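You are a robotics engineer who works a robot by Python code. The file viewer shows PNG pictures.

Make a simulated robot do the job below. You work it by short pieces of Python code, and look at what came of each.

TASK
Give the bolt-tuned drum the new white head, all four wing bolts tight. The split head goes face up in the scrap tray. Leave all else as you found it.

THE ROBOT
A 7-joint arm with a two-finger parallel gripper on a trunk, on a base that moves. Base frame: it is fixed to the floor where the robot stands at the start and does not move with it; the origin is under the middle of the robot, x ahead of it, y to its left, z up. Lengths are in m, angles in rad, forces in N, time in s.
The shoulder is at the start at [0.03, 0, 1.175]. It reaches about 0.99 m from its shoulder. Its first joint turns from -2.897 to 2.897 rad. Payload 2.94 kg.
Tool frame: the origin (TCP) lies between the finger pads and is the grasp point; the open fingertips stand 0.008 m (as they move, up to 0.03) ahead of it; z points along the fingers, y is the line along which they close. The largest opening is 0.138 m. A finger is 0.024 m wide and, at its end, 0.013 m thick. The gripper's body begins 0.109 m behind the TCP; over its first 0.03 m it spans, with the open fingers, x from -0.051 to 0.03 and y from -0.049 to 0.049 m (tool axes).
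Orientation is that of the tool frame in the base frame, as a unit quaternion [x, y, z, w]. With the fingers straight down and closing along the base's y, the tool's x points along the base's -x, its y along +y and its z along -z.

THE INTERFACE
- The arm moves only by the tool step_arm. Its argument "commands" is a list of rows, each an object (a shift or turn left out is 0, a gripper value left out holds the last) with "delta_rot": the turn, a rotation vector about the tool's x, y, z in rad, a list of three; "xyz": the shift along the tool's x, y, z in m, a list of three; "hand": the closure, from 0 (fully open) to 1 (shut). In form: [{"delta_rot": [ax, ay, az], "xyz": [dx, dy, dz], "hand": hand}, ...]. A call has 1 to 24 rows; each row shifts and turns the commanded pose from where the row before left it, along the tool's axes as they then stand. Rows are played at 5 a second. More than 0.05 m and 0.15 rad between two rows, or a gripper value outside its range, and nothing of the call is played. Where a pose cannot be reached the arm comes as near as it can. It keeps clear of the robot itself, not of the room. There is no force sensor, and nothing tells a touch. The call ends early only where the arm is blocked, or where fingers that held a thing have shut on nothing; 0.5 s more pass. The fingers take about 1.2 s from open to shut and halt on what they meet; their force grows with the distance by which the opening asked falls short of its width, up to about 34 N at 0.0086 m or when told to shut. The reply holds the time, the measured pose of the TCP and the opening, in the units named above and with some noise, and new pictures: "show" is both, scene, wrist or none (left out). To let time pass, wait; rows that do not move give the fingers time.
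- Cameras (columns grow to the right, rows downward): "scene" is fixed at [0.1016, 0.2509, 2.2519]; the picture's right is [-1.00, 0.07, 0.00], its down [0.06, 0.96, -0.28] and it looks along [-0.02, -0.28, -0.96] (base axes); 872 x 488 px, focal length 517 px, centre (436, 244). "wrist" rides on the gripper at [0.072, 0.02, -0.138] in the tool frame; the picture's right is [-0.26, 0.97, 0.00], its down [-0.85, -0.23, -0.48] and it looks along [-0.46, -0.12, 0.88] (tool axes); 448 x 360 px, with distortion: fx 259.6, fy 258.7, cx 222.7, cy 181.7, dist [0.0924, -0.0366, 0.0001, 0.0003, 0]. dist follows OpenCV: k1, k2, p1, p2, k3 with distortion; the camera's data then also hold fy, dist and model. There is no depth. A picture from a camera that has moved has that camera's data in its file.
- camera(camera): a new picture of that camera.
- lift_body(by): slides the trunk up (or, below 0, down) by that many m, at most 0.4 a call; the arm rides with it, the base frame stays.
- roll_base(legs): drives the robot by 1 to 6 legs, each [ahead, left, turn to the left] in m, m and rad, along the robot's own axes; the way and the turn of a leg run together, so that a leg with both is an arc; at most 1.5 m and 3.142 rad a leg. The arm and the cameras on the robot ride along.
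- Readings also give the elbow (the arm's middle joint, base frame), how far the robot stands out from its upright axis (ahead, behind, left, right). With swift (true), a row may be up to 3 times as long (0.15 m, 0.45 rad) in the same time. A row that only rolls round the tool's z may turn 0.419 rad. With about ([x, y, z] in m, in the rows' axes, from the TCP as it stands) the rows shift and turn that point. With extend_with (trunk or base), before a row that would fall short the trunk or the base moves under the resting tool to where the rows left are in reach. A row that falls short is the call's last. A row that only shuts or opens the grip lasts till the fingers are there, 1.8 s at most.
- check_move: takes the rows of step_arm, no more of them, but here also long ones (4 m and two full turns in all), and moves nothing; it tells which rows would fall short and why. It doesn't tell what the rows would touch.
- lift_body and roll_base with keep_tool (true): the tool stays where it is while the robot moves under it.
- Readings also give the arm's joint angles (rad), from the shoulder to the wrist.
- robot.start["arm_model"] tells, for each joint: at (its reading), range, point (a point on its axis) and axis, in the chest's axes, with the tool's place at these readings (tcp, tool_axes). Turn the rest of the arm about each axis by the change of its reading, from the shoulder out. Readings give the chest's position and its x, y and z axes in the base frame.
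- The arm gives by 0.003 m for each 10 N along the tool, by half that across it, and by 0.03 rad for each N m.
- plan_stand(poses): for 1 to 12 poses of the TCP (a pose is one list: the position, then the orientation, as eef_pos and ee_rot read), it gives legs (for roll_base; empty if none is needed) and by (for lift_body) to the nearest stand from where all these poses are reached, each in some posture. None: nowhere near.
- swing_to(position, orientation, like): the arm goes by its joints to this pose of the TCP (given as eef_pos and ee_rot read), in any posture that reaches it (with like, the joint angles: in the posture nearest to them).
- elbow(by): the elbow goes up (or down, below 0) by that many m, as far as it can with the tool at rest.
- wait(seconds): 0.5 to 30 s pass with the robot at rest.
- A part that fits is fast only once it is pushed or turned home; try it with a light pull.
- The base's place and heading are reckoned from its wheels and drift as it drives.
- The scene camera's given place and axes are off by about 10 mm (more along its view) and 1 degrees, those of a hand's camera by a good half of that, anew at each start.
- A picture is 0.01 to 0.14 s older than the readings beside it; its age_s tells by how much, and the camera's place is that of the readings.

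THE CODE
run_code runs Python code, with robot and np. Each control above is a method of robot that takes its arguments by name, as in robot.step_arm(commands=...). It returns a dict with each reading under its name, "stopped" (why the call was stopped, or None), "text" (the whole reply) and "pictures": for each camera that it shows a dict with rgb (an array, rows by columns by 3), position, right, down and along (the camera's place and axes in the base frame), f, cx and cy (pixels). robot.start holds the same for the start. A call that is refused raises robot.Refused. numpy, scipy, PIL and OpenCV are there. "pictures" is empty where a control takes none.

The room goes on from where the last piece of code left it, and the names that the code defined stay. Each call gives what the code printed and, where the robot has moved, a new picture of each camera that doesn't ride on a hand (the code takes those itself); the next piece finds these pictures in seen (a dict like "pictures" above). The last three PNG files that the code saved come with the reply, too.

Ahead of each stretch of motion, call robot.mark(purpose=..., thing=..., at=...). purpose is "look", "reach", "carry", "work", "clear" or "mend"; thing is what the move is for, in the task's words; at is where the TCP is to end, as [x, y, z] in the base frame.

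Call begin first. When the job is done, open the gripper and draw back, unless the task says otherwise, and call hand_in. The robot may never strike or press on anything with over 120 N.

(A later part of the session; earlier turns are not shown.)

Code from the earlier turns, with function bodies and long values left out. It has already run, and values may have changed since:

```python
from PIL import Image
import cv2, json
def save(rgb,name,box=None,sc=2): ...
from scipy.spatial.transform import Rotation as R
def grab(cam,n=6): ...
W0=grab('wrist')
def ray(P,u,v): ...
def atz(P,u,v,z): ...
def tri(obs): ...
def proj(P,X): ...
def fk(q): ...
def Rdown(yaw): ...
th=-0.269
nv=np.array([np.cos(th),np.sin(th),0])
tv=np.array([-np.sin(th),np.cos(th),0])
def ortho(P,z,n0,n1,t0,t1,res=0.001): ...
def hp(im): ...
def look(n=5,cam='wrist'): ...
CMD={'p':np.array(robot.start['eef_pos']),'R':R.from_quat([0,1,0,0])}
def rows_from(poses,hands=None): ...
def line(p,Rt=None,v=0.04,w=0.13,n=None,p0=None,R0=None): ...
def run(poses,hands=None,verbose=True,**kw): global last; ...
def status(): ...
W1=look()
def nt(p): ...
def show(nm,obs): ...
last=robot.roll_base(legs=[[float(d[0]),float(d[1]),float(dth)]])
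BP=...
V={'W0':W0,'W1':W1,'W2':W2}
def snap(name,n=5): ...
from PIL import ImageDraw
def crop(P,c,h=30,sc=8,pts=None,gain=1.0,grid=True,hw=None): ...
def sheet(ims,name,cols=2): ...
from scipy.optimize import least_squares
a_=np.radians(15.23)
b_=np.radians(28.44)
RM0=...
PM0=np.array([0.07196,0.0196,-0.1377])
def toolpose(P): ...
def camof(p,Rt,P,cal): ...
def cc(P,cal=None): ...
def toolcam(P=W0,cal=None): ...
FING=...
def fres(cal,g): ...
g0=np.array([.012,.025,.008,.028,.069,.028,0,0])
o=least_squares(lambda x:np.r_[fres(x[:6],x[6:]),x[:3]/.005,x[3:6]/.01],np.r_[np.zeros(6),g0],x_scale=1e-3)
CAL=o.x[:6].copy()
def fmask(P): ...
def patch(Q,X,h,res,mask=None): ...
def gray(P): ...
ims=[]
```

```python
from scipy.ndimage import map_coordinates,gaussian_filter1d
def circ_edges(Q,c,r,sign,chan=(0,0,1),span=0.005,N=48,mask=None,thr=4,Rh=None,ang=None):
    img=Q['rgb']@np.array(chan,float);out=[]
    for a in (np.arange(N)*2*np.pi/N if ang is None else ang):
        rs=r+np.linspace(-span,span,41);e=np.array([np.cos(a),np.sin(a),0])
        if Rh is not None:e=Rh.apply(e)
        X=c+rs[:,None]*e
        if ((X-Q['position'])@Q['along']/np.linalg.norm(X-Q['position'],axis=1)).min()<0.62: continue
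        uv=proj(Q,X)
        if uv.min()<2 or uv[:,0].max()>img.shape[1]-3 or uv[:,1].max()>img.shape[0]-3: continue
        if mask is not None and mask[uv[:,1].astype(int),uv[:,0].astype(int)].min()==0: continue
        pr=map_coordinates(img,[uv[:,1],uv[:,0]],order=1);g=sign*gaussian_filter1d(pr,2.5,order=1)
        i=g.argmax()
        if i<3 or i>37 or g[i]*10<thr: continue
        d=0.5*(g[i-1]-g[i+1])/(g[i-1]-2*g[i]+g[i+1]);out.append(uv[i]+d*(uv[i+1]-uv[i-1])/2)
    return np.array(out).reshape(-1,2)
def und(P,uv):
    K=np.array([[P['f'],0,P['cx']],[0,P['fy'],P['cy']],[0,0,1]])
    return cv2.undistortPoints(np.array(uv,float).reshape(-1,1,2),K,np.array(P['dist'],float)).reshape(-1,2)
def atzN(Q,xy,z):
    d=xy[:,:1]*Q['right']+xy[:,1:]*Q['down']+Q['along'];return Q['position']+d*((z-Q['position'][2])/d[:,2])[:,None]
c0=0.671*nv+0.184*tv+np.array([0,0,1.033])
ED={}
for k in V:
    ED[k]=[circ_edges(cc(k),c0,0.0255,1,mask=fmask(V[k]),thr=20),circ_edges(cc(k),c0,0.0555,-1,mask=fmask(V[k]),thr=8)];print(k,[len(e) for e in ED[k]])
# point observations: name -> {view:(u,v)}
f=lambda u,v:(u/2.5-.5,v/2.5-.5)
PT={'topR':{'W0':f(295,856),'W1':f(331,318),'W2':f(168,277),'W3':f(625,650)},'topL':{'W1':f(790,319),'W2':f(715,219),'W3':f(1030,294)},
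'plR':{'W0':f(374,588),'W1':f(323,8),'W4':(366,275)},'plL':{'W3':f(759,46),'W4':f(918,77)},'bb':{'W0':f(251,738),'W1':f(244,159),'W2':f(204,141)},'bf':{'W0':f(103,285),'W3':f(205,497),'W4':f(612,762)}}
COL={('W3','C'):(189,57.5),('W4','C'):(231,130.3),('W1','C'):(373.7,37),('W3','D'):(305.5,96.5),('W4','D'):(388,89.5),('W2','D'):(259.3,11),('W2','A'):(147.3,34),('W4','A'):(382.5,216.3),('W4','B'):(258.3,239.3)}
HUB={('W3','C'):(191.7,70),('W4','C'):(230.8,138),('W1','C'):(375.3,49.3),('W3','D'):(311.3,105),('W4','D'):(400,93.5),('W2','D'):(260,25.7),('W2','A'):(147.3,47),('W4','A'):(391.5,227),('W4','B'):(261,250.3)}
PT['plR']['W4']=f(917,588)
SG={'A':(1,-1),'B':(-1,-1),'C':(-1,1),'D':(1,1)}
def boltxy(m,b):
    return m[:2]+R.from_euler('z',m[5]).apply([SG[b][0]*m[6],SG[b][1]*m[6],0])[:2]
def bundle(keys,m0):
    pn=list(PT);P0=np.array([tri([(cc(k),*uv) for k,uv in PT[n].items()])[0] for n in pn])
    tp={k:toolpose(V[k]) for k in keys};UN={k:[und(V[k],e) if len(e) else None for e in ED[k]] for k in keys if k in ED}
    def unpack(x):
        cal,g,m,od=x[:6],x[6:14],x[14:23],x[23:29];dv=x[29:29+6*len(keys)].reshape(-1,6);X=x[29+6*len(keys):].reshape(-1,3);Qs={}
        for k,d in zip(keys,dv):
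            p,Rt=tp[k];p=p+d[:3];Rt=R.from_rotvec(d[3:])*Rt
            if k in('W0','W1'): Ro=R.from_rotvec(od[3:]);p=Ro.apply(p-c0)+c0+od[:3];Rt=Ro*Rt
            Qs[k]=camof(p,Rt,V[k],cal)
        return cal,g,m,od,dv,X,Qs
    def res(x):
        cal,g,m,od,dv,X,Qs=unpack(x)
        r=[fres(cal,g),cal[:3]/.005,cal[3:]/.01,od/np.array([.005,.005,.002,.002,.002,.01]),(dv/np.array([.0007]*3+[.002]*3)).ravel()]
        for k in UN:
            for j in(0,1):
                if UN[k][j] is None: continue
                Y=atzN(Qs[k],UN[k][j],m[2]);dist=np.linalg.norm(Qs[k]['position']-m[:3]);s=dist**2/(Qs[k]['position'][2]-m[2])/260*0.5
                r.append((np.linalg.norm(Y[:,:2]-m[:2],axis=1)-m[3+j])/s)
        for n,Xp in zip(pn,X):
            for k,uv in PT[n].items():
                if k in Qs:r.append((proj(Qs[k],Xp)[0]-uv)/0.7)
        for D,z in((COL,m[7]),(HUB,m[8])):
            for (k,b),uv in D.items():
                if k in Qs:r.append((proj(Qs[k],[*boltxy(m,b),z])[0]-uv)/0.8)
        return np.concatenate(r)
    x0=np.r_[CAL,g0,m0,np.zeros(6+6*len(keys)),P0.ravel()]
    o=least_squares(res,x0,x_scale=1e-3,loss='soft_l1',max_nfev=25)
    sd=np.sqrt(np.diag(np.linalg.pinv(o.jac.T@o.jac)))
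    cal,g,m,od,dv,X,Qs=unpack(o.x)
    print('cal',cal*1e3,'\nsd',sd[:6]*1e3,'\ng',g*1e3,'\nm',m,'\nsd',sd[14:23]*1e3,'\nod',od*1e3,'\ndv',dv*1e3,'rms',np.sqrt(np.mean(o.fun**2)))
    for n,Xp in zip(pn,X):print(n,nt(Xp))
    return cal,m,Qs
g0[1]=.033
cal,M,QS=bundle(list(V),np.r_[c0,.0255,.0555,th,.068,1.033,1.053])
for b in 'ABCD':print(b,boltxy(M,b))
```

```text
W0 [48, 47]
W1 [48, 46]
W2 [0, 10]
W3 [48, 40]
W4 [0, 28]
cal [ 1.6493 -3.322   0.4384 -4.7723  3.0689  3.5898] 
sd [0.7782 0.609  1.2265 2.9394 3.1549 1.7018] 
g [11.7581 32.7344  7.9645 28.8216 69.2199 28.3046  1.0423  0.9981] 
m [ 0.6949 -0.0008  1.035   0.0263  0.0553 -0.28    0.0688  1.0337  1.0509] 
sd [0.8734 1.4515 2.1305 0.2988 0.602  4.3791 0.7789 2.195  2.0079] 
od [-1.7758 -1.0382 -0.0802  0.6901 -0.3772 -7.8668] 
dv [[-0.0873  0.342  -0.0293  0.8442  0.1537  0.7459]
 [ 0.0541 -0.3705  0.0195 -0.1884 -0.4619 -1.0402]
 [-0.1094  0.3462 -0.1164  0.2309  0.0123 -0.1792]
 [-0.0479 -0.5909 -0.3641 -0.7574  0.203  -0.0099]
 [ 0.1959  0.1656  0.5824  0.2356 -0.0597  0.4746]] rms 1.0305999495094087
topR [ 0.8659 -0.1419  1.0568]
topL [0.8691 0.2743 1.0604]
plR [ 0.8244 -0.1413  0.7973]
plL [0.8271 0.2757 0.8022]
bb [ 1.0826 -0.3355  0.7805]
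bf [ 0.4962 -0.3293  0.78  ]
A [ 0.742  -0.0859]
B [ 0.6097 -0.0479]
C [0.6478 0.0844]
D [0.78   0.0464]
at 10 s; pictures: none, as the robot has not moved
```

```python
CAL=cal.copy()
for b in 'ABCD':BP[b]=boltxy(M,b)
run(line([*BP['C'],1.074],Rdown(-0.28-np.pi/2),v=0.025))
P=snap('W5');Q=cc(P)
save(P['rgb'],'a.png',None,2.5)
pts=np.r_[proj(Q,[[*BP['C'],z] for z in(1.0337,1.051)]),proj(toolcam(),[[0,0,.03],[0,0,0]])]
sheet([crop(P,(228,160),45,10,pts)],'b.png',1);print(pts)
```

```text
t 11.4 p [0.6488, 0.0854, 1.0725] err mm [ 1.   1.  -1.5] rot err [ 0.0012 -0.0016 -0.0022] w 0.0558 q [-0.276, 0.202, -0.436, 2.011, 0.106, 0.951, 1.351] elbow [0.378, 0.2261, 1.5204]
[[225.3    158.7097]
 [225.6301 168.856 ]
 [226.9889 161.4195]
 [227.9259 181.8391]]
at 11 s; pictures: scene, a.png, b.png
```

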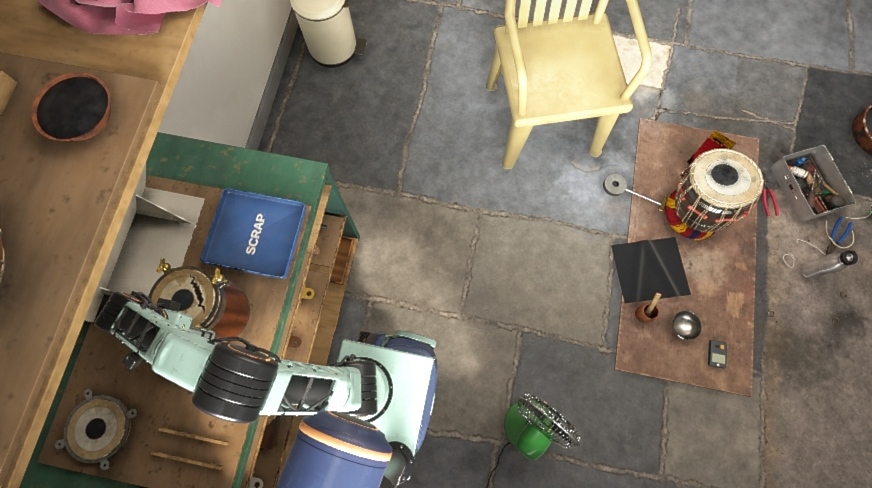

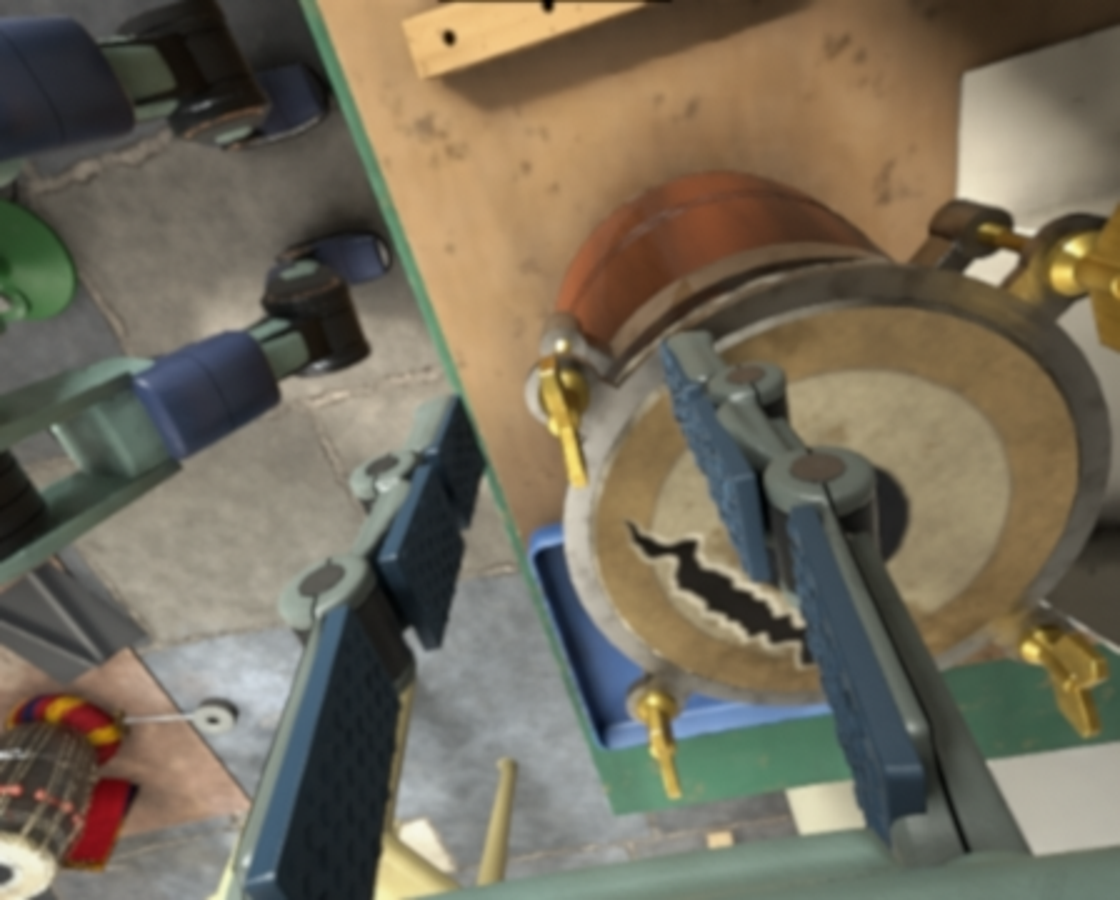

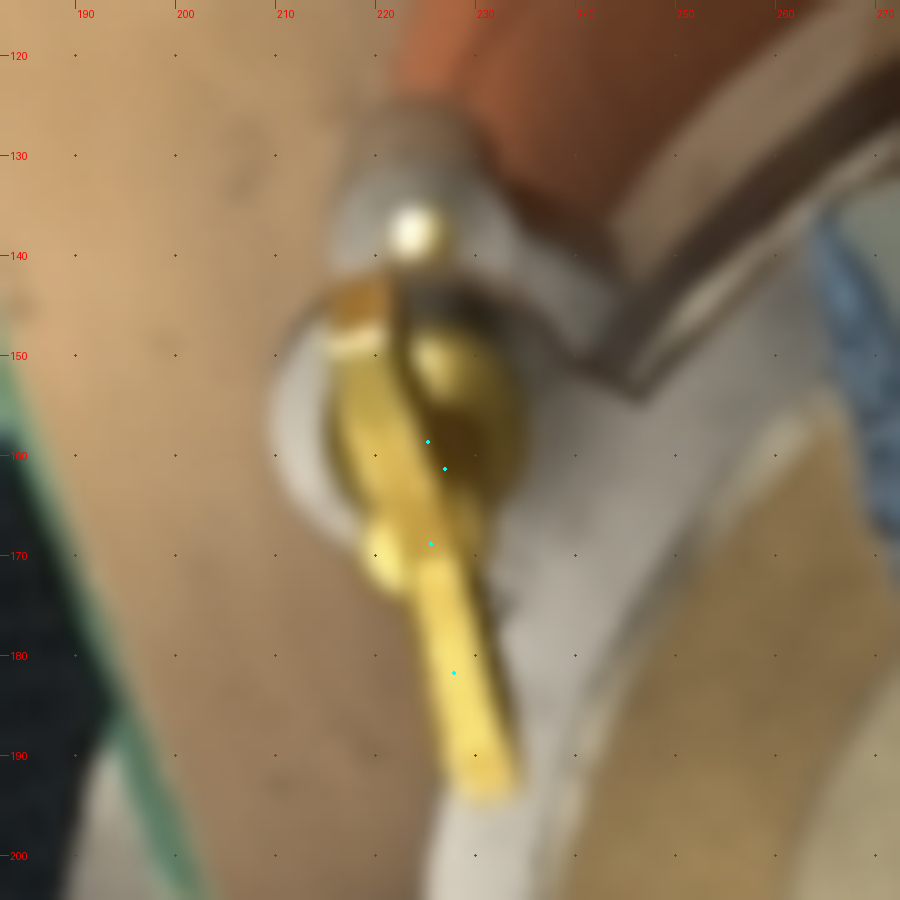

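```python
c0=M[:3].copy()
def addED(k):
    ED[k]=[circ_edges(cc(k),M[:3],0.026,1,mask=fmask(V[k]),thr=20),circ_edges(cc(k),M[:3],0.0555,-1,mask=fmask(V[k]),thr=8)];print(k,[len(e) for e in ED[k]])
addED('W5')
COL[('W5','C')]=(225.3,157.7);HUB[('W5','C')]=(225,169)
COL[('W5','B')]=f(654,708);HUB[('W5','B')]=f(663,745);COL[('W5','D')]=f(1077,264);COL[('W5','A')]=f(1043,648)
PT['plL']['W5']=f(962,71);PT['bf']['W5']=f(617,816)
cal,M,QS=bundle(list(V),M);CAL=cal.copy()
for b in 'ABCD':BP[b]=boltxy(M,b);print(b,BP[b])
def truetool(Q):
    Rc=R.from_matrix(np.array([Q['right'],Q['down'],Q['along']]).T);Rt=Rc*(RM0*R.from_rotvec(CAL[3:])).inv()
    return Q['position']-Rt.apply(PM0+CAL[:3]),Rt
for k in('W3','W4','W5'):
    p,Rt=truetool(QS[k]);print(k,p-V[k]['cmd']['p'],(Rt*V[k]['cmd']['R'].inv()).as_rotvec())
print('bolt in tool',Rt.inv().apply(np.r_[BP['C'],M[8]]-p))
e1=atz(QS['W5'],218.3,149,1.057);e2=atz(QS['W5'],231,194,1.057);print(e1,e2,np.arctan2(*(e1-e2)[1::-1])-np.pi/2,np.linalg.norm(e1-e2))
print('lug top D',tri([(QS['W5'],*f(985,234)),(QS['W3'],*f(733,193)),(QS['W4'],*f(913,205))]))
```

```text
W5 [4, 34]
cal [ 2.2427 -2.8825 -0.6945 -5.6397  1.4286  3.7624] 
sd [0.7606 0.569  1.0779 2.604  2.8977 1.6986] 
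g [11.8407 32.9154  7.8103 28.8072 69.6953 28.504   1.1172  1.0229] 
m [ 0.6951 -0.0016  1.0334  0.0265  0.0559 -0.2803  0.0694  1.0324  1.0495] 
sd [0.6503 1.2629 1.6681 0.2643 0.532  3.6391 0.6717 1.703  1.5776] 
od [-4.0881 -1.7832 -0.0859  0.8887 -0.2681 -7.5564] 
dv [[-0.129   0.3509  0.0126  1.1794  0.2046  0.692 ]
 [ 0.0653 -0.3996 -0.0231 -0.2908 -0.3622 -0.9867]
 [-0.1047  0.3562 -0.1612  0.2139  0.0265 -0.0114]
 [-0.0564 -0.3262 -0.6352 -0.5109 -0.1324  0.2198]
 [ 0.2041  0.3886  0.2438  0.2875 -0.3466  0.9105]
 [ 0.0259 -0.3722  0.5017  0.0262  1.4087 -0.7965]] rms 1.0738619877588111
topR [ 0.8677 -0.1457  1.0557]
topL [0.8715 0.2742 1.0591]
plR [ 0.8259 -0.1451  0.7938]
plL [0.8281 0.276  0.8006]
bb [ 1.0864 -0.3415  0.777 ]
bf [ 0.4949 -0.3342  0.7773]
A [ 0.7426 -0.0874]
B [ 0.6093 -0.049 ]
C [0.6477 0.0843]
D [0.781  0.0459]
W3 [ 0.0009  0.0012 -0.0006] [-0.0029  0.0005  0.0036]
W4 [0.0006 0.     0.0002] [ 0.0046 -0.0002 -0.0014]
W5 [ 0.0018  0.0005 -0.001 ] [ 0.0034 -0.0004 -0.001 ]
bolt in tool [-0.0012 -0.0016  0.0235]
[0.6523 0.1007 1.057 ] [0.6421 0.0677 1.057 ] -0.2988631736088869 0.03456055189066476
lug top D (array([0.7811, 0.0458, 0.9897]), [0.0004136579917579656, 0.00017300704787301456, 0.0003471919027948068])
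at 11 s; pictures: none, as the robot has not moved
```

```python
def turn(ang,dz=0,step=0.35,dxy=(0,0)):
    n=int(np.ceil(abs(ang)/step));p0,R0=CMD['p'],CMD['R']
    return [(p0+np.array([*dxy,dz])*s,R0*R.from_rotvec([0,0,-ang*s])) for s in np.arange(1,n+1)/n]
pc=CMD['p']+CMD['R'].apply([-0.0012,-0.0016,0.002])
run([(pc,CMD['R']),(pc,CMD['R'])],[0.75,1.0])
P=snap('W6')
print(robot.check_move(commands=rows_from(turn(1.57,0.0004)))['text'])
try: print(robot.check_move(commands=rows_from(turn(4.9,0)))['text'])
except Exception as e: print(e)
robot.mark(purpose='work',thing='first wing bolt',at=[float(x) for x in pc])
run(turn(1.4,0,0.28));P2=snap('W7')
sheet([crop(P,(228,160),45,6,gain=1.3),crop(P2,(228,160),45,6,gain=1.3)],'b.png',2);save(P2['rgb'],'a.png',None,2.5)
```

```text
t 12.2 p [0.6476, 0.083, 1.0693] err mm [ 1.7 -0.7 -2.7] rot err [ 0.0024 -0.0032 -0.001 ] w 0.0092 q [-0.272, 0.201, -0.436, 2.019, 0.108, 0.942, 1.346] elbow [0.378, 0.2261, 1.5204]
every row is in reach
every row is in reach
t 13.7 p [0.6479, 0.0832, 1.0695] err mm [ 2.  -0.5 -2.5] rot err [ 0.0035 -0.0028  0.0011] w 0.0092 q [-0.108, 0.187, -0.255, 2.021, 0.063, 0.939, -0.014] elbow [0.3759, 0.216, 1.523]
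at 14 s; pictures: scene, b.png, a.png
```

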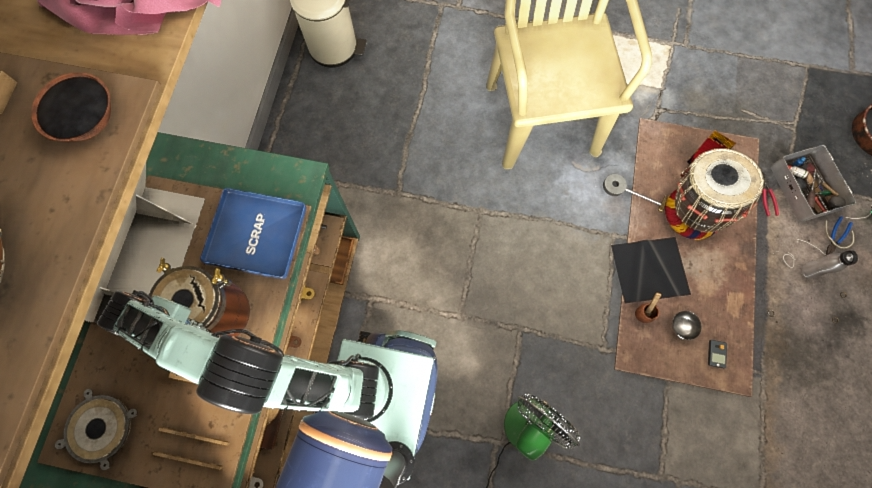

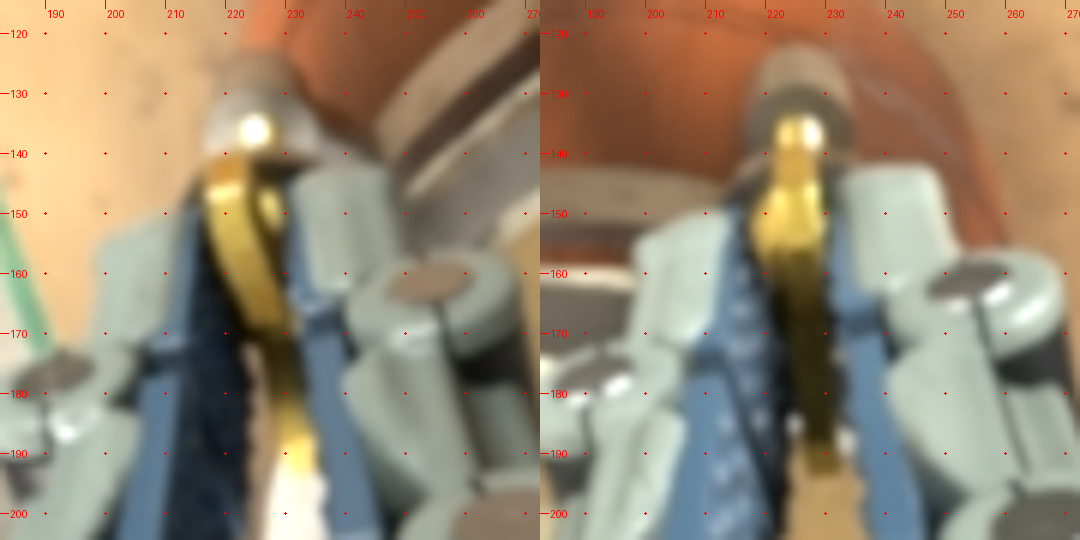

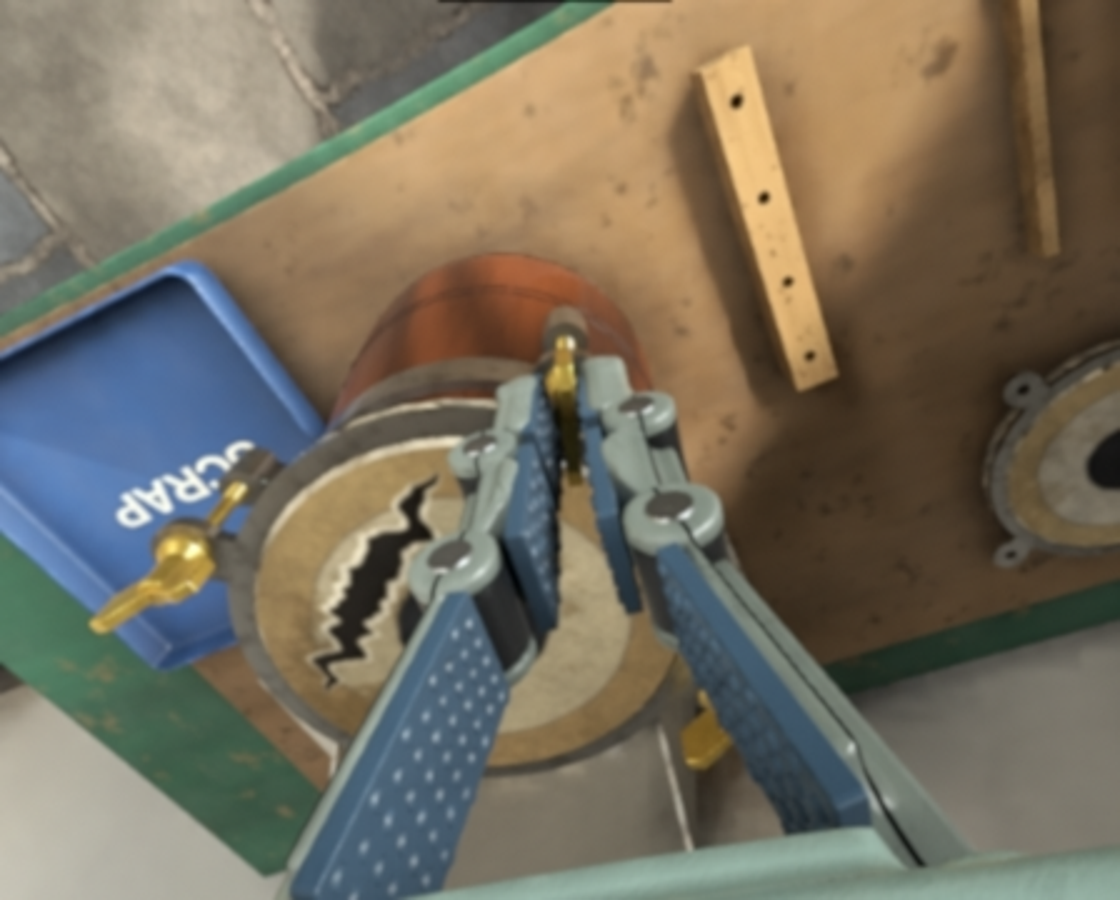

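```python
run(turn(2.9,0.0015,0.37));P=snap('W8');print(last['text'])
sheet([crop(V['W7'],(228,160),45,6,gain=1.3),crop(P,(228,160),45,6,gain=1.3)],'b.png',2);save(P['rgb'],'a.png',None,2.5)
for k in('W5','W6','W7','W8'):
    p,Rt=toolpose(V[k]);print(k,p,p-V[k]['cmd']['p'],(Rt*V[k]['cmd']['R'].inv()).as_rotvec())
```

```text
t 15.9 p [0.6477, 0.084, 1.0706] err mm [ 1.8  0.3 -2.9] rot err [ 0.0012 -0.0026  0.0046] w 0.0092 q [0.197, 0.18, 0.084, 2.021, -0.014, 0.939, -2.847] elbow [0.3674, 0.1966, 1.5241]
time_s: 15.9
eef_pos: [0.6477, 0.084, 1.0706]
ee_rot: [0.941, -0.337, 0.001, -0.001]
grip_width: 0.0092
joint angles: [0.197, 0.18, 0.084, 2.021, -0.014, 0.939, -2.847]
elbow: [0.3674, 0.1966, 1.5241]
joints allow a turn about the tool's z of: [6.283, -0.175]
trunk travel left (down, up): [-0.395, 0.059]
robot x, y, heading: [0.2516, 0.2465, -0.285]
stands out: [0.511, 0.283, 0.283, 0.283]
chest position: [0.2505, 0.2506, 1.1744]
chest axes: [[0.9597, -0.2809, -0.0005], [0.2809, 0.9597, -0.0003], [0.0005, 0.0001, 1.0]]
W5 [0.6495 0.0852 1.0725] [ 0.0018  0.0008 -0.0015] [ 0.0033 -0.0018 -0.0002]
W6 [0.6481 0.084  1.0717] [ 0.0022  0.0004 -0.0003] [ 0.002  -0.0018 -0.0001]
W7 [0.6473 0.0834 1.0721] [ 0.0014 -0.0003  0.0001] [ 0.0037 -0.0035  0.0018]
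W8 [0.6471 0.0835 1.0722] [ 0.0013 -0.0002 -0.0013] [ 0.0029 -0.0032  0.0054]
at 16 s; pictures: scene, b.png, a.png
```

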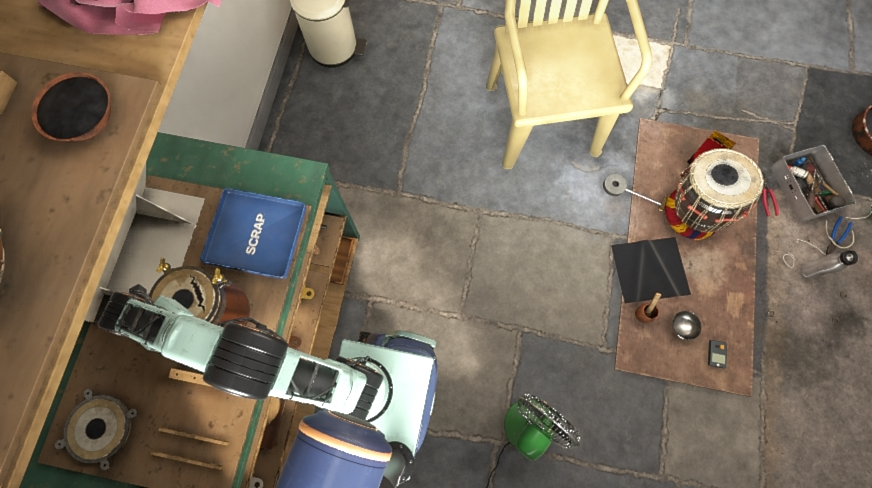

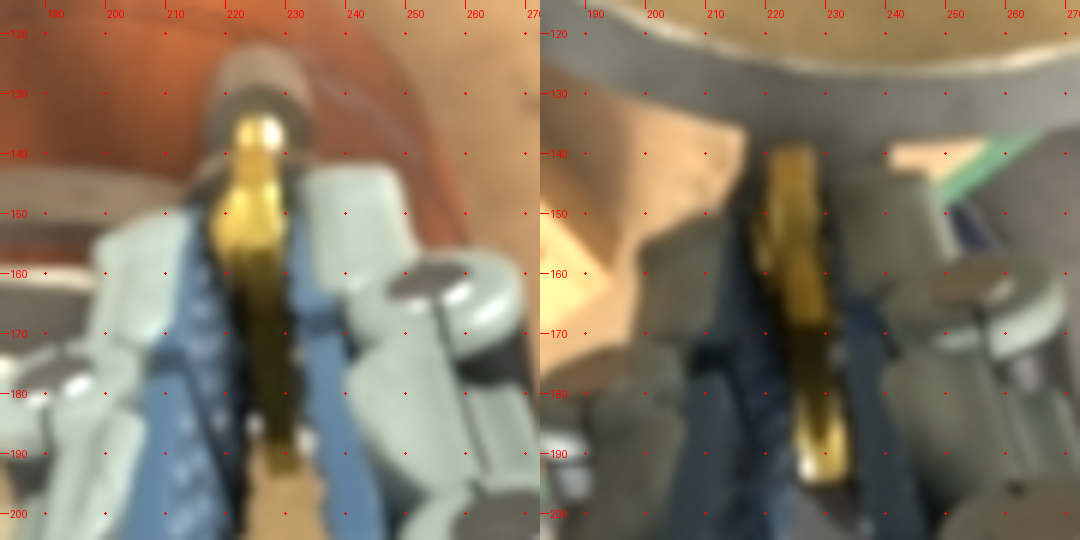

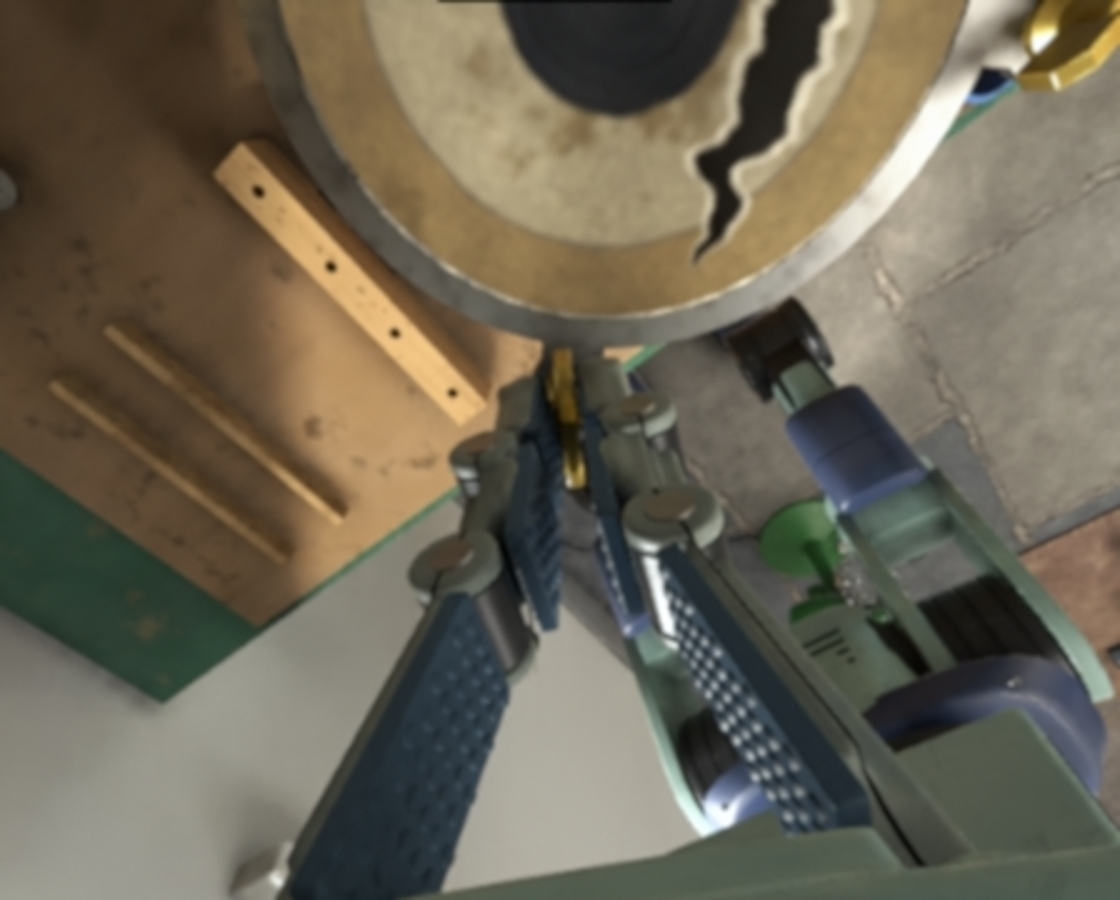

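```python
def here(): return [(CMD['p'].copy(),CMD['R'])]
ps=turn(-2*np.pi,-0.0005,0.40)
print(robot.check_move(commands=rows_from(ps))['text'])
ok=run(here()+ps+[ps[-1]],[0.62]+[None]*len(ps)+[1.0]);P=snap('W9')
if ok:
    run(turn(np.pi,0.0015,0.40));P1=snap('W10')
    run(turn(np.pi,0.0015,0.40));P2=snap('W11')
    sheet([crop(V[k],(228,160),45,6,gain=1.3) for k in('W8','W9','W10','W11')],'b.png',2);save(P1['rgb'],'a.png',None,2.5)
    for k in('W8','W9','W10','W11'):
        p,Rt=toolpose(V[k]);print(k,p,p-V[k]['cmd']['p'],(Rt*V[k]['cmd']['R'].inv()).as_rotvec())
```

```text
every row is in reach
t 21.7 p [0.6474, 0.0839, 1.071] err mm [ 1.5  0.2 -2. ] rot err [ 0.0043 -0.0058  0.0008] w 0.0092 q [-0.902, 0.405, -1.223, 2.021, 0.457, 1.023, 3.002] elbow [0.422, 0.3022, 1.4998]
t 23.9 p [0.6481, 0.0825, 1.0739] err mm [ 2.2 -1.2 -0.6] rot err [ 0.0012 -0.0026  0.0008] w 0.0092 q [-0.415, 0.213, -0.599, 2.019, 0.15, 0.949, 0.147] elbow [0.3856, 0.2366, 1.5223]
t 25.9 p [0.6477, 0.0837, 1.0734] err mm [ 1.8  0.  -2.6] rot err [ 0.002   0.0056 -0.0011] w 0.0092 q [-0.089, 0.185, -0.23, 2.014, 0.054, 0.953, -2.902] elbow [0.3725, 0.2144, 1.5179]
W8 [0.6471 0.0835 1.0722] [ 0.0013 -0.0002 -0.0013] [ 0.0029 -0.0032  0.0054]
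W9 [0.6463 0.0831 1.0729] [ 0.0004 -0.0006 -0.0001] [ 0.0037 -0.0048  0.0032]
W10 [0.6466 0.0838 1.0739] [ 0.0007  0.0001 -0.0006] [ 0.0018 -0.0019  0.0024]
W11 [0.6464 0.0829 1.0743] [ 0.0005 -0.0007 -0.0017] [ 0.0029  0.0036 -0.0028]
at 26 s; pictures: scene, b.png, a.png
```

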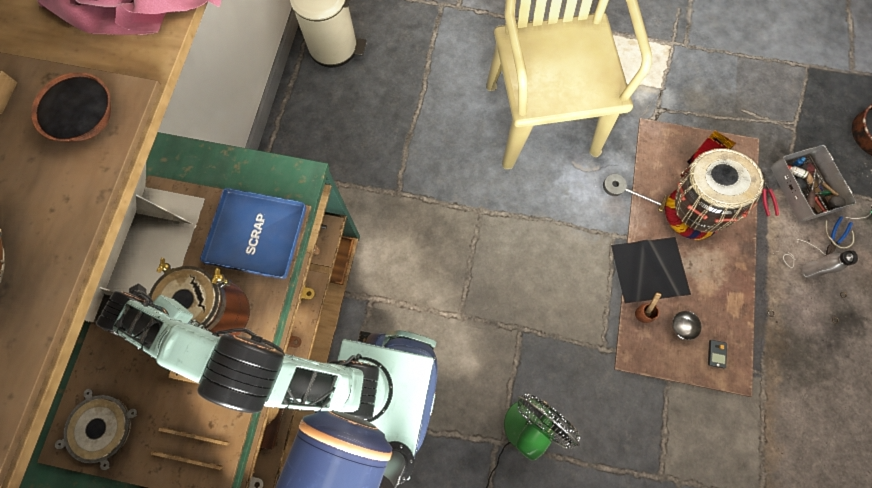

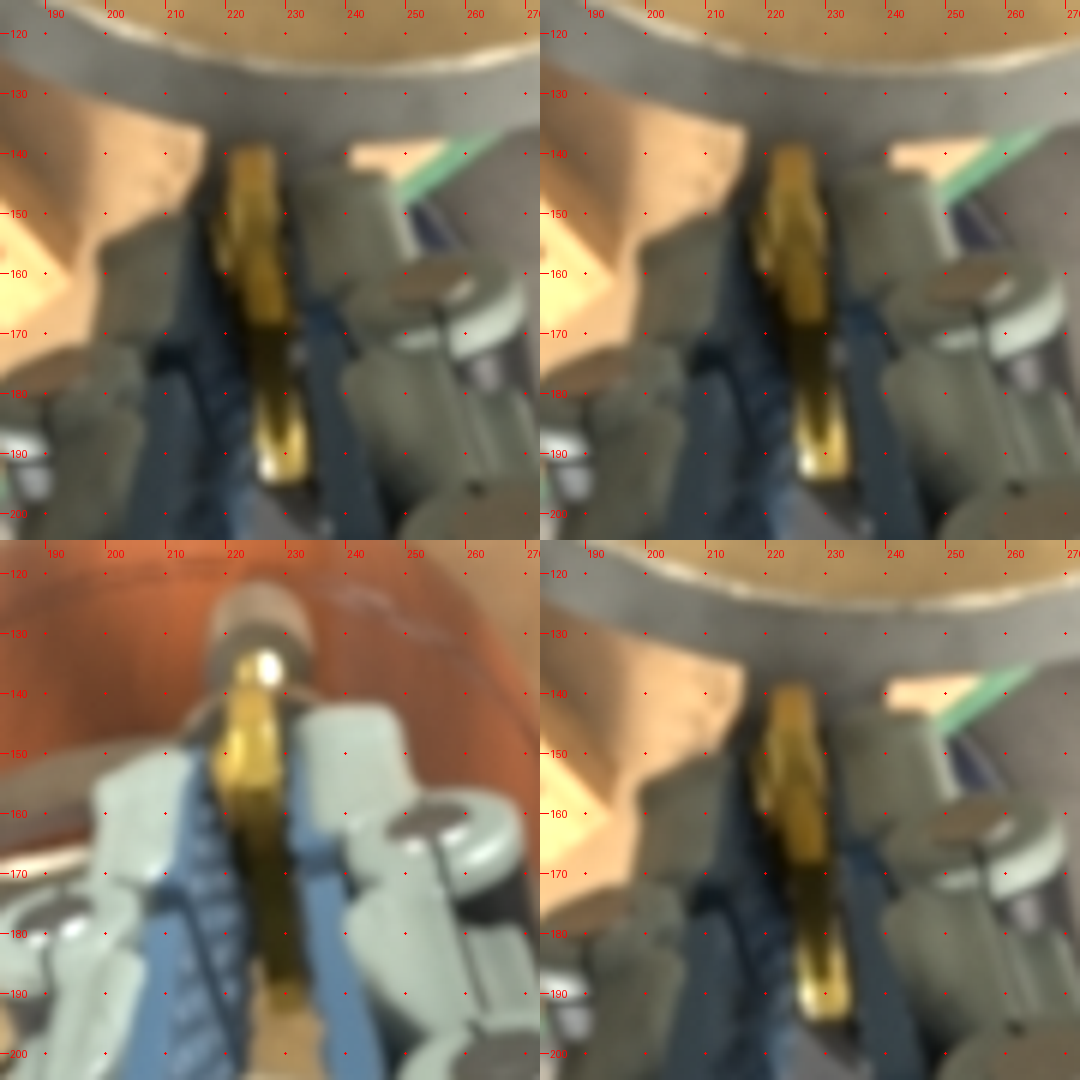

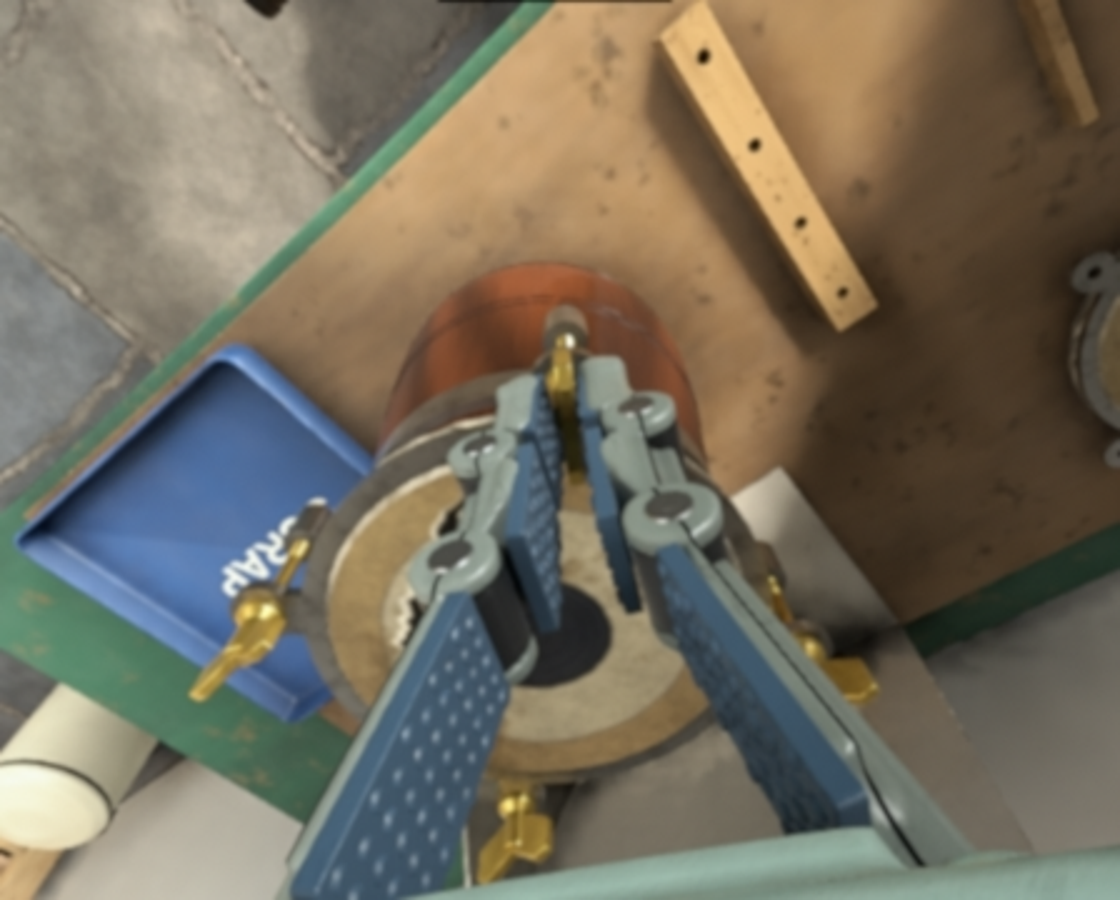

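```python
def blob(P,uv,r=4,dark=True):
    g=P['rgb'].mean(2);u,v=uv
    for it in range(4):
        ys,xs=np.mgrid[-r:r+.01:.25,-r:r+.01:.25];val=map_coordinates(g,[v+ys,u+xs],order=1,mode='nearest');rr=np.hypot(xs,ys)
        bg=np.median(val[(rr>r*.8)&(rr<=r)]);w=np.clip((bg-val) if dark else (val-bg),0,None)*(rr<=r);w=np.clip(w-0.3*w.max(),0,None)
        u+=(w*xs).sum()/w.sum();v+=(w*ys).sum()/w.sum()
    return (u,v)
for k in('W6','W7','W8','W9','W10','W11'): addED(k)
HO={'h1':{'W4':(477,43),'W5':(448,38),'W7':(737,101),'W8':(453,393),'W10':(703,56)},'h2':{'W4':(562,16),'W7':(764,198),'W8':(395,333),'W10':(755,145)},
'h3':{'W7':(788,282),'W8':(331,267),'W10':(801,222)},'h4':{'W7':(810,356),'W8':(258,191),'W10':(843,292)},'e1':{'W7':(1023,389),'W10':(1094,273)}}
for n,d in HO.items():
    PT[n]={k:blob(V[k],f(*uv)) for k,uv in d.items()}
    if 'W8' in d:
        for k in('W9','W11'):PT[n][k]=blob(V[k],PT[n]['W8'])
PT['plL']['W10']=f(781,466)
cal,M,QS=bundle(list(V),M);CAL=cal.copy()
for b in 'ABCD':BP[b]=boltxy(M,b);print(b,BP[b])
for k in list(V)[3:]:
    p,Rt=truetool(QS[k]);print(k,p,p-V[k]['cmd']['p'],(Rt*V[k]['cmd']['R'].inv()).as_rotvec(),Rt.inv().apply(np.r_[BP['C'],M[8]]-p))
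def ecc(k1,k2,box):
    m=np.zeros((360,448),np.uint8);m[box[1]:box[3],box[0]:box[2]]=255
    _,Wm=cv2.findTransformECC(gray(V[k1]),gray(V[k2]),np.eye(2,3,dtype=np.float32),cv2.MOTION_AFFINE,(3,200,1e-7),m,1);return Wm
for k in('W9','W11'): Wm=ecc('W8',k,(170,8,320,100));print(k,Wm,(1/np.sqrt(np.linalg.det(Wm[:,:2]))-1)*177)
```

```text
W6 [20, 22]
W7 [0, 16]
W8 [19, 22]
W9 [19, 22]
W10 [22, 13]
W11 [19, 22]
cal [ 2.003  -3.1179 -0.5127 -6.1578  2.2381  3.1369] 
sd [0.6198 0.326  0.8286 1.9413 1.6016 1.6128] 
g [11.7838 32.8758  7.4014 28.1477 69.4062 28.3758  1.0658  0.9864] 
m [ 0.6949 -0.002   1.0339  0.0267  0.0558 -0.2793  0.0693  1.0329  1.0499] 
sd [0.4492 0.619  1.117  0.1741 0.3517 3.3209 0.4406 1.1775 1.1261] 
od [-4.6087 -2.257   0.111   0.9329 -0.2455 -7.0313] 
dv [[-0.1395  0.3171  0.0666  1.0198  0.1035  0.5618]
 [ 0.0711 -0.3736 -0.0528 -0.1471 -0.2881 -0.844 ]
 [-0.3363  0.2109 -0.2587  0.0976  0.3814 -0.2904]
 [-0.2937 -0.3636 -0.3304 -0.4954  0.3634  0.3005]
 [ 0.1116  0.184   0.4548  0.2377 -0.8007  0.3448]
 [-0.0406 -0.647   0.8831  0.0668  1.7424 -0.8423]
 [-0.8598 -0.4214 -0.0075  0.0219  0.2893 -0.5381]
 [-0.1754  0.2652 -0.2064 -0.3423  0.4077  0.0928]
 [ 0.0418 -0.0217 -0.0501 -0.0568  0.348   0.076 ]
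 [ 0.6393  0.2355  0.1427 -0.1431  0.0429  0.3249]
 [ 0.2236 -0.0129 -0.2712 -0.1521 -0.1628 -0.0962]
 [ 0.9194  0.457  -0.0335 -0.0038  0.4772  0.9667]] rms 1.6875443962195127
topR [ 0.8677 -0.1457  1.0563]
topL [0.871  0.274  1.0595]
plR [ 0.8258 -0.1451  0.7949]
plL [0.8318 0.2743 0.7931]
bb [ 1.0853 -0.3404  0.7788]
bf [ 0.4954 -0.3339  0.7787]
h1 [0.5768 0.364  0.8264]
h2 [0.627  0.3637 0.8263]
h3 [0.6772 0.3634 0.826 ]
h4 [0.7274 0.3628 0.8266]
e1 [0.8188 0.4815 0.8102]
A [ 0.7424 -0.0877]
B [ 0.6092 -0.0495]
C [0.6474 0.0838]
D [0.7806 0.0456]
W3 [0.6529 0.083  1.1781] [ 0.0006  0.0012 -0.0003] [-0.0028  0.001   0.0037] [ 0.0563 -0.0151  0.1143]
W4 [0.6432 0.0869 1.1354] [ 0.0005 -0.0002  0.0004] [ 0.0046 -0.0007 -0.002 ] [-0.0023  0.0049  0.0855]
W5 [0.6495 0.0846 1.0734] [ 0.0017  0.0002 -0.0006] [ 0.0034 -0.0001 -0.001 ] [-0.0014 -0.0018  0.0235]
W6 [0.6473 0.0836 1.0717] [ 0.0014 -0.0001 -0.0003] [ 0.002  -0.0015 -0.0006] [0.0001 0.0001 0.0218]
W7 [0.6471 0.0837 1.0719] [ 0.0012  0.     -0.0001] [ 0.0034 -0.0031  0.0019] [-0.0002  0.0001  0.022 ]
W8 [0.6472 0.0835 1.0722] [ 0.0013 -0.0002 -0.0013] [ 0.0029 -0.0029  0.0055] [-0.     -0.0003  0.0223]
W9 [0.6469 0.0833 1.0731] [ 0.001  -0.0003  0.0001] [ 0.0036 -0.0048  0.0035] [ 0.     -0.0005  0.0232]
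W10 [0.6468 0.0838 1.0736] [ 0.0009  0.0001 -0.0009] [ 0.0016 -0.0021  0.0023] [-0.0005  0.0003  0.0237]
W11 [0.6473 0.0834 1.0743] [ 0.0014 -0.0003 -0.0017] [ 0.0029  0.0041 -0.0018] [-0.0001 -0.0003  0.0244]
W9 [[ 1.      0.0018 -0.4811]
 [-0.0043  1.0025  0.6831]] -0.22312242
W11 [[ 0.9944  0.0079 -0.1587]
 [-0.0116  0.9959  2.6839]] 0.8532858
at 26 s; pictures: none, as the robot has not moved
```

```python
def regrip(ang,dz=0):
    ps=turn(ang,dz,0.40)
    return run(here()+ps+[ps[-1]],[0.62]+[None]*len(ps)+[1.0])
def rise(k1,k2,box,d=177): Wm=ecc(k1,k2,box);return round(float((1/np.sqrt(np.linalg.det(Wm[:,:2]))-1)*d),2)
if regrip(-2*np.pi,-0.0018):
    snap('W12')
    run(turn(np.pi,0.003,0.40));P1=snap('W13')
    sheet([crop(V[k],(228,160),45,6,gain=1.3) for k in('W11','W12','W10','W13')],'b.png',2)
    for k in('W11','W12','W10','W13'):
        p,Rt=toolpose(V[k]);print(k,p,p-V[k]['cmd']['p'],(Rt*V[k]['cmd']['R'].inv()).as_rotvec())
    print(rise('W9','W12',(170,8,320,100)))
```

```text
t 31.0 p [0.6471, 0.0832, 1.075] err mm [ 1.2 -0.5  0.8] rot err [ 0.0012 -0.0026  0.0008] w 0.0092 q [-0.951, 0.466, -1.309, 2.018, 0.525, 1.058, 2.944] elbow [0.4306, 0.3203, 1.4917]
t 33.1 p [0.6469, 0.0832, 1.0755] err mm [ 1.  -0.5 -1.7] rot err [-0.     -0.     -0.0036] w 0.0092 q [-0.468, 0.215, -0.654, 2.019, 0.162, 0.955, 0.14] elbow [0.3804, 0.2379, 1.5188]
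W11 [0.6464 0.0829 1.0743] [ 0.0005 -0.0007 -0.0017] [ 0.0029  0.0036 -0.0028]
W12 [0.6464 0.084  1.0746] [0.0005 0.0003 0.0004] [ 0.0009 -0.0026  0.0018]
W10 [0.6466 0.0838 1.0739] [ 0.0007  0.0001 -0.0006] [ 0.0018 -0.0019  0.0024]
W13 [0.6477 0.083  1.0764] [ 0.0018 -0.0006 -0.0008] [ 0.0017 -0.0046 -0.0017]
2.73
at 33 s; pictures: scene, b.png
```

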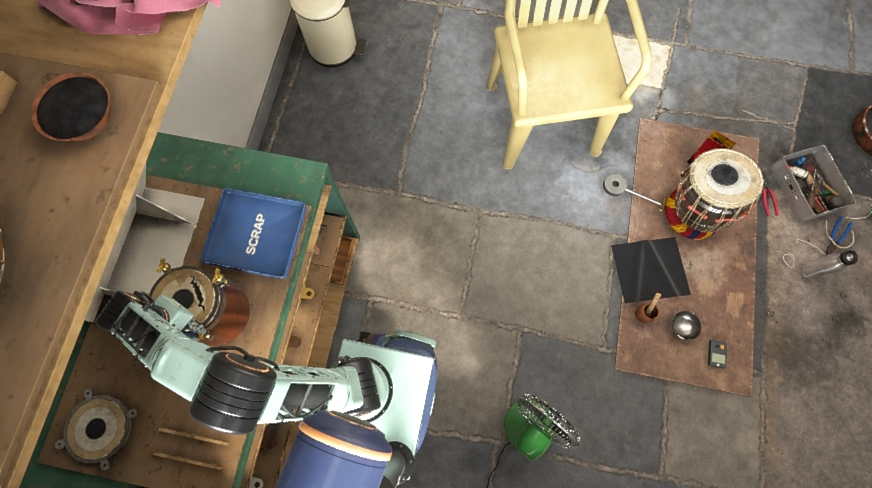

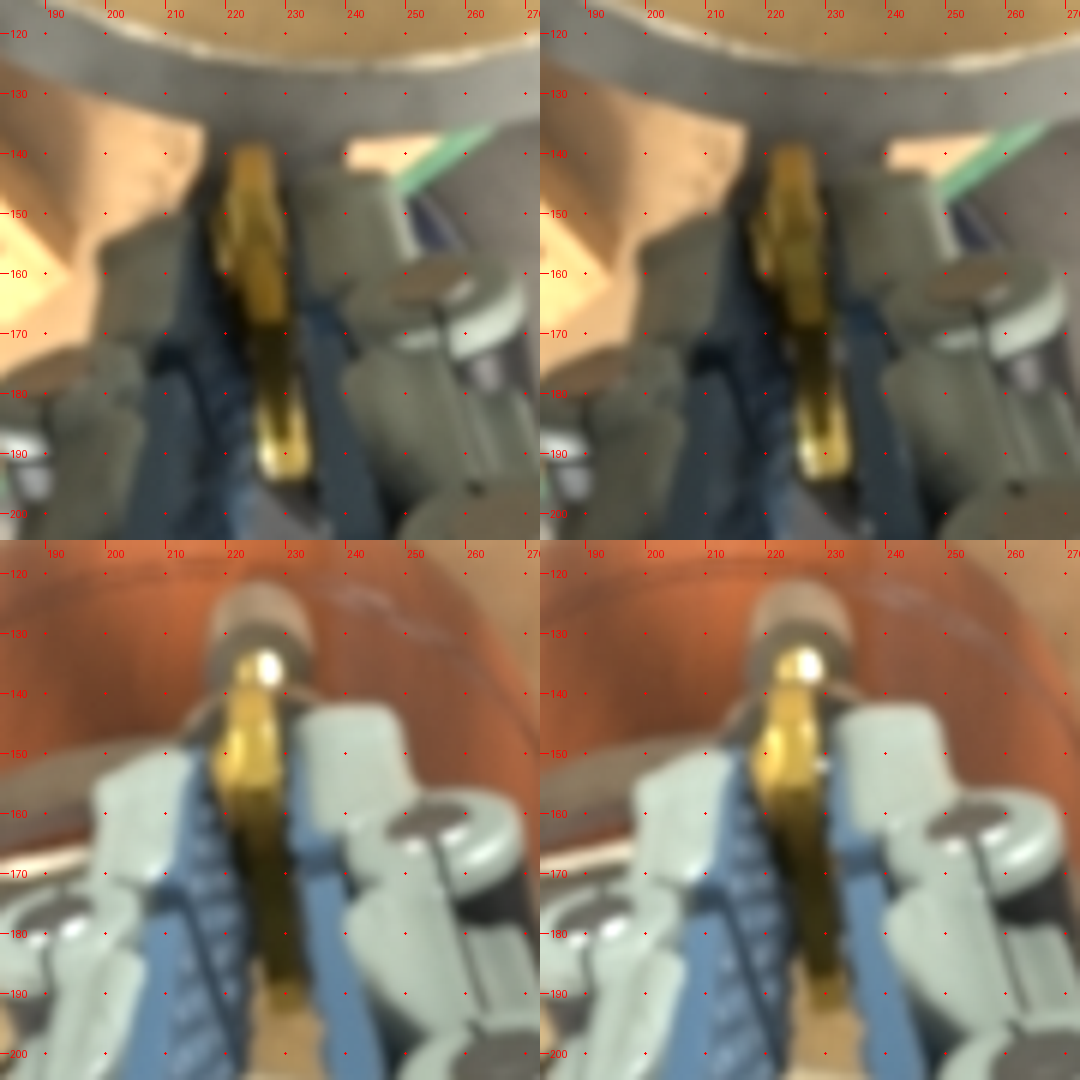

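```python
run(turn(np.pi,0.003,0.40));P1=snap('W14')
sheet([crop(V[k],(228,160),45,6,gain=1.3) for k in('W12','W14')],'b.png',2)
for k in('W14',):
    p,Rt=toolpose(V[k]);print(k,p,p-V[k]['cmd']['p'],(Rt*V[k]['cmd']['R'].inv()).as_rotvec())
print(rise('W12','W14',(170,8,320,100)),rise('W11','W14',(170,8,320,100)))
```

```text
t 35.1 p [0.6475, 0.0817, 1.0757] err mm [ 1.6 -2.  -4.5] rot err [ 0.0051  0.0024 -0.0036] w 0.0092 q [-0.126, 0.182, -0.276, 2.009, 0.063, 0.96, -2.911] elbow [0.3729, 0.2154, 1.5198]
W14 [0.6469 0.0803 1.078 ] [ 0.001  -0.0033 -0.0022] [ 0.0027  0.0015 -0.0011]
-0.32 2.96
at 35 s; pictures: scene, b.png
```

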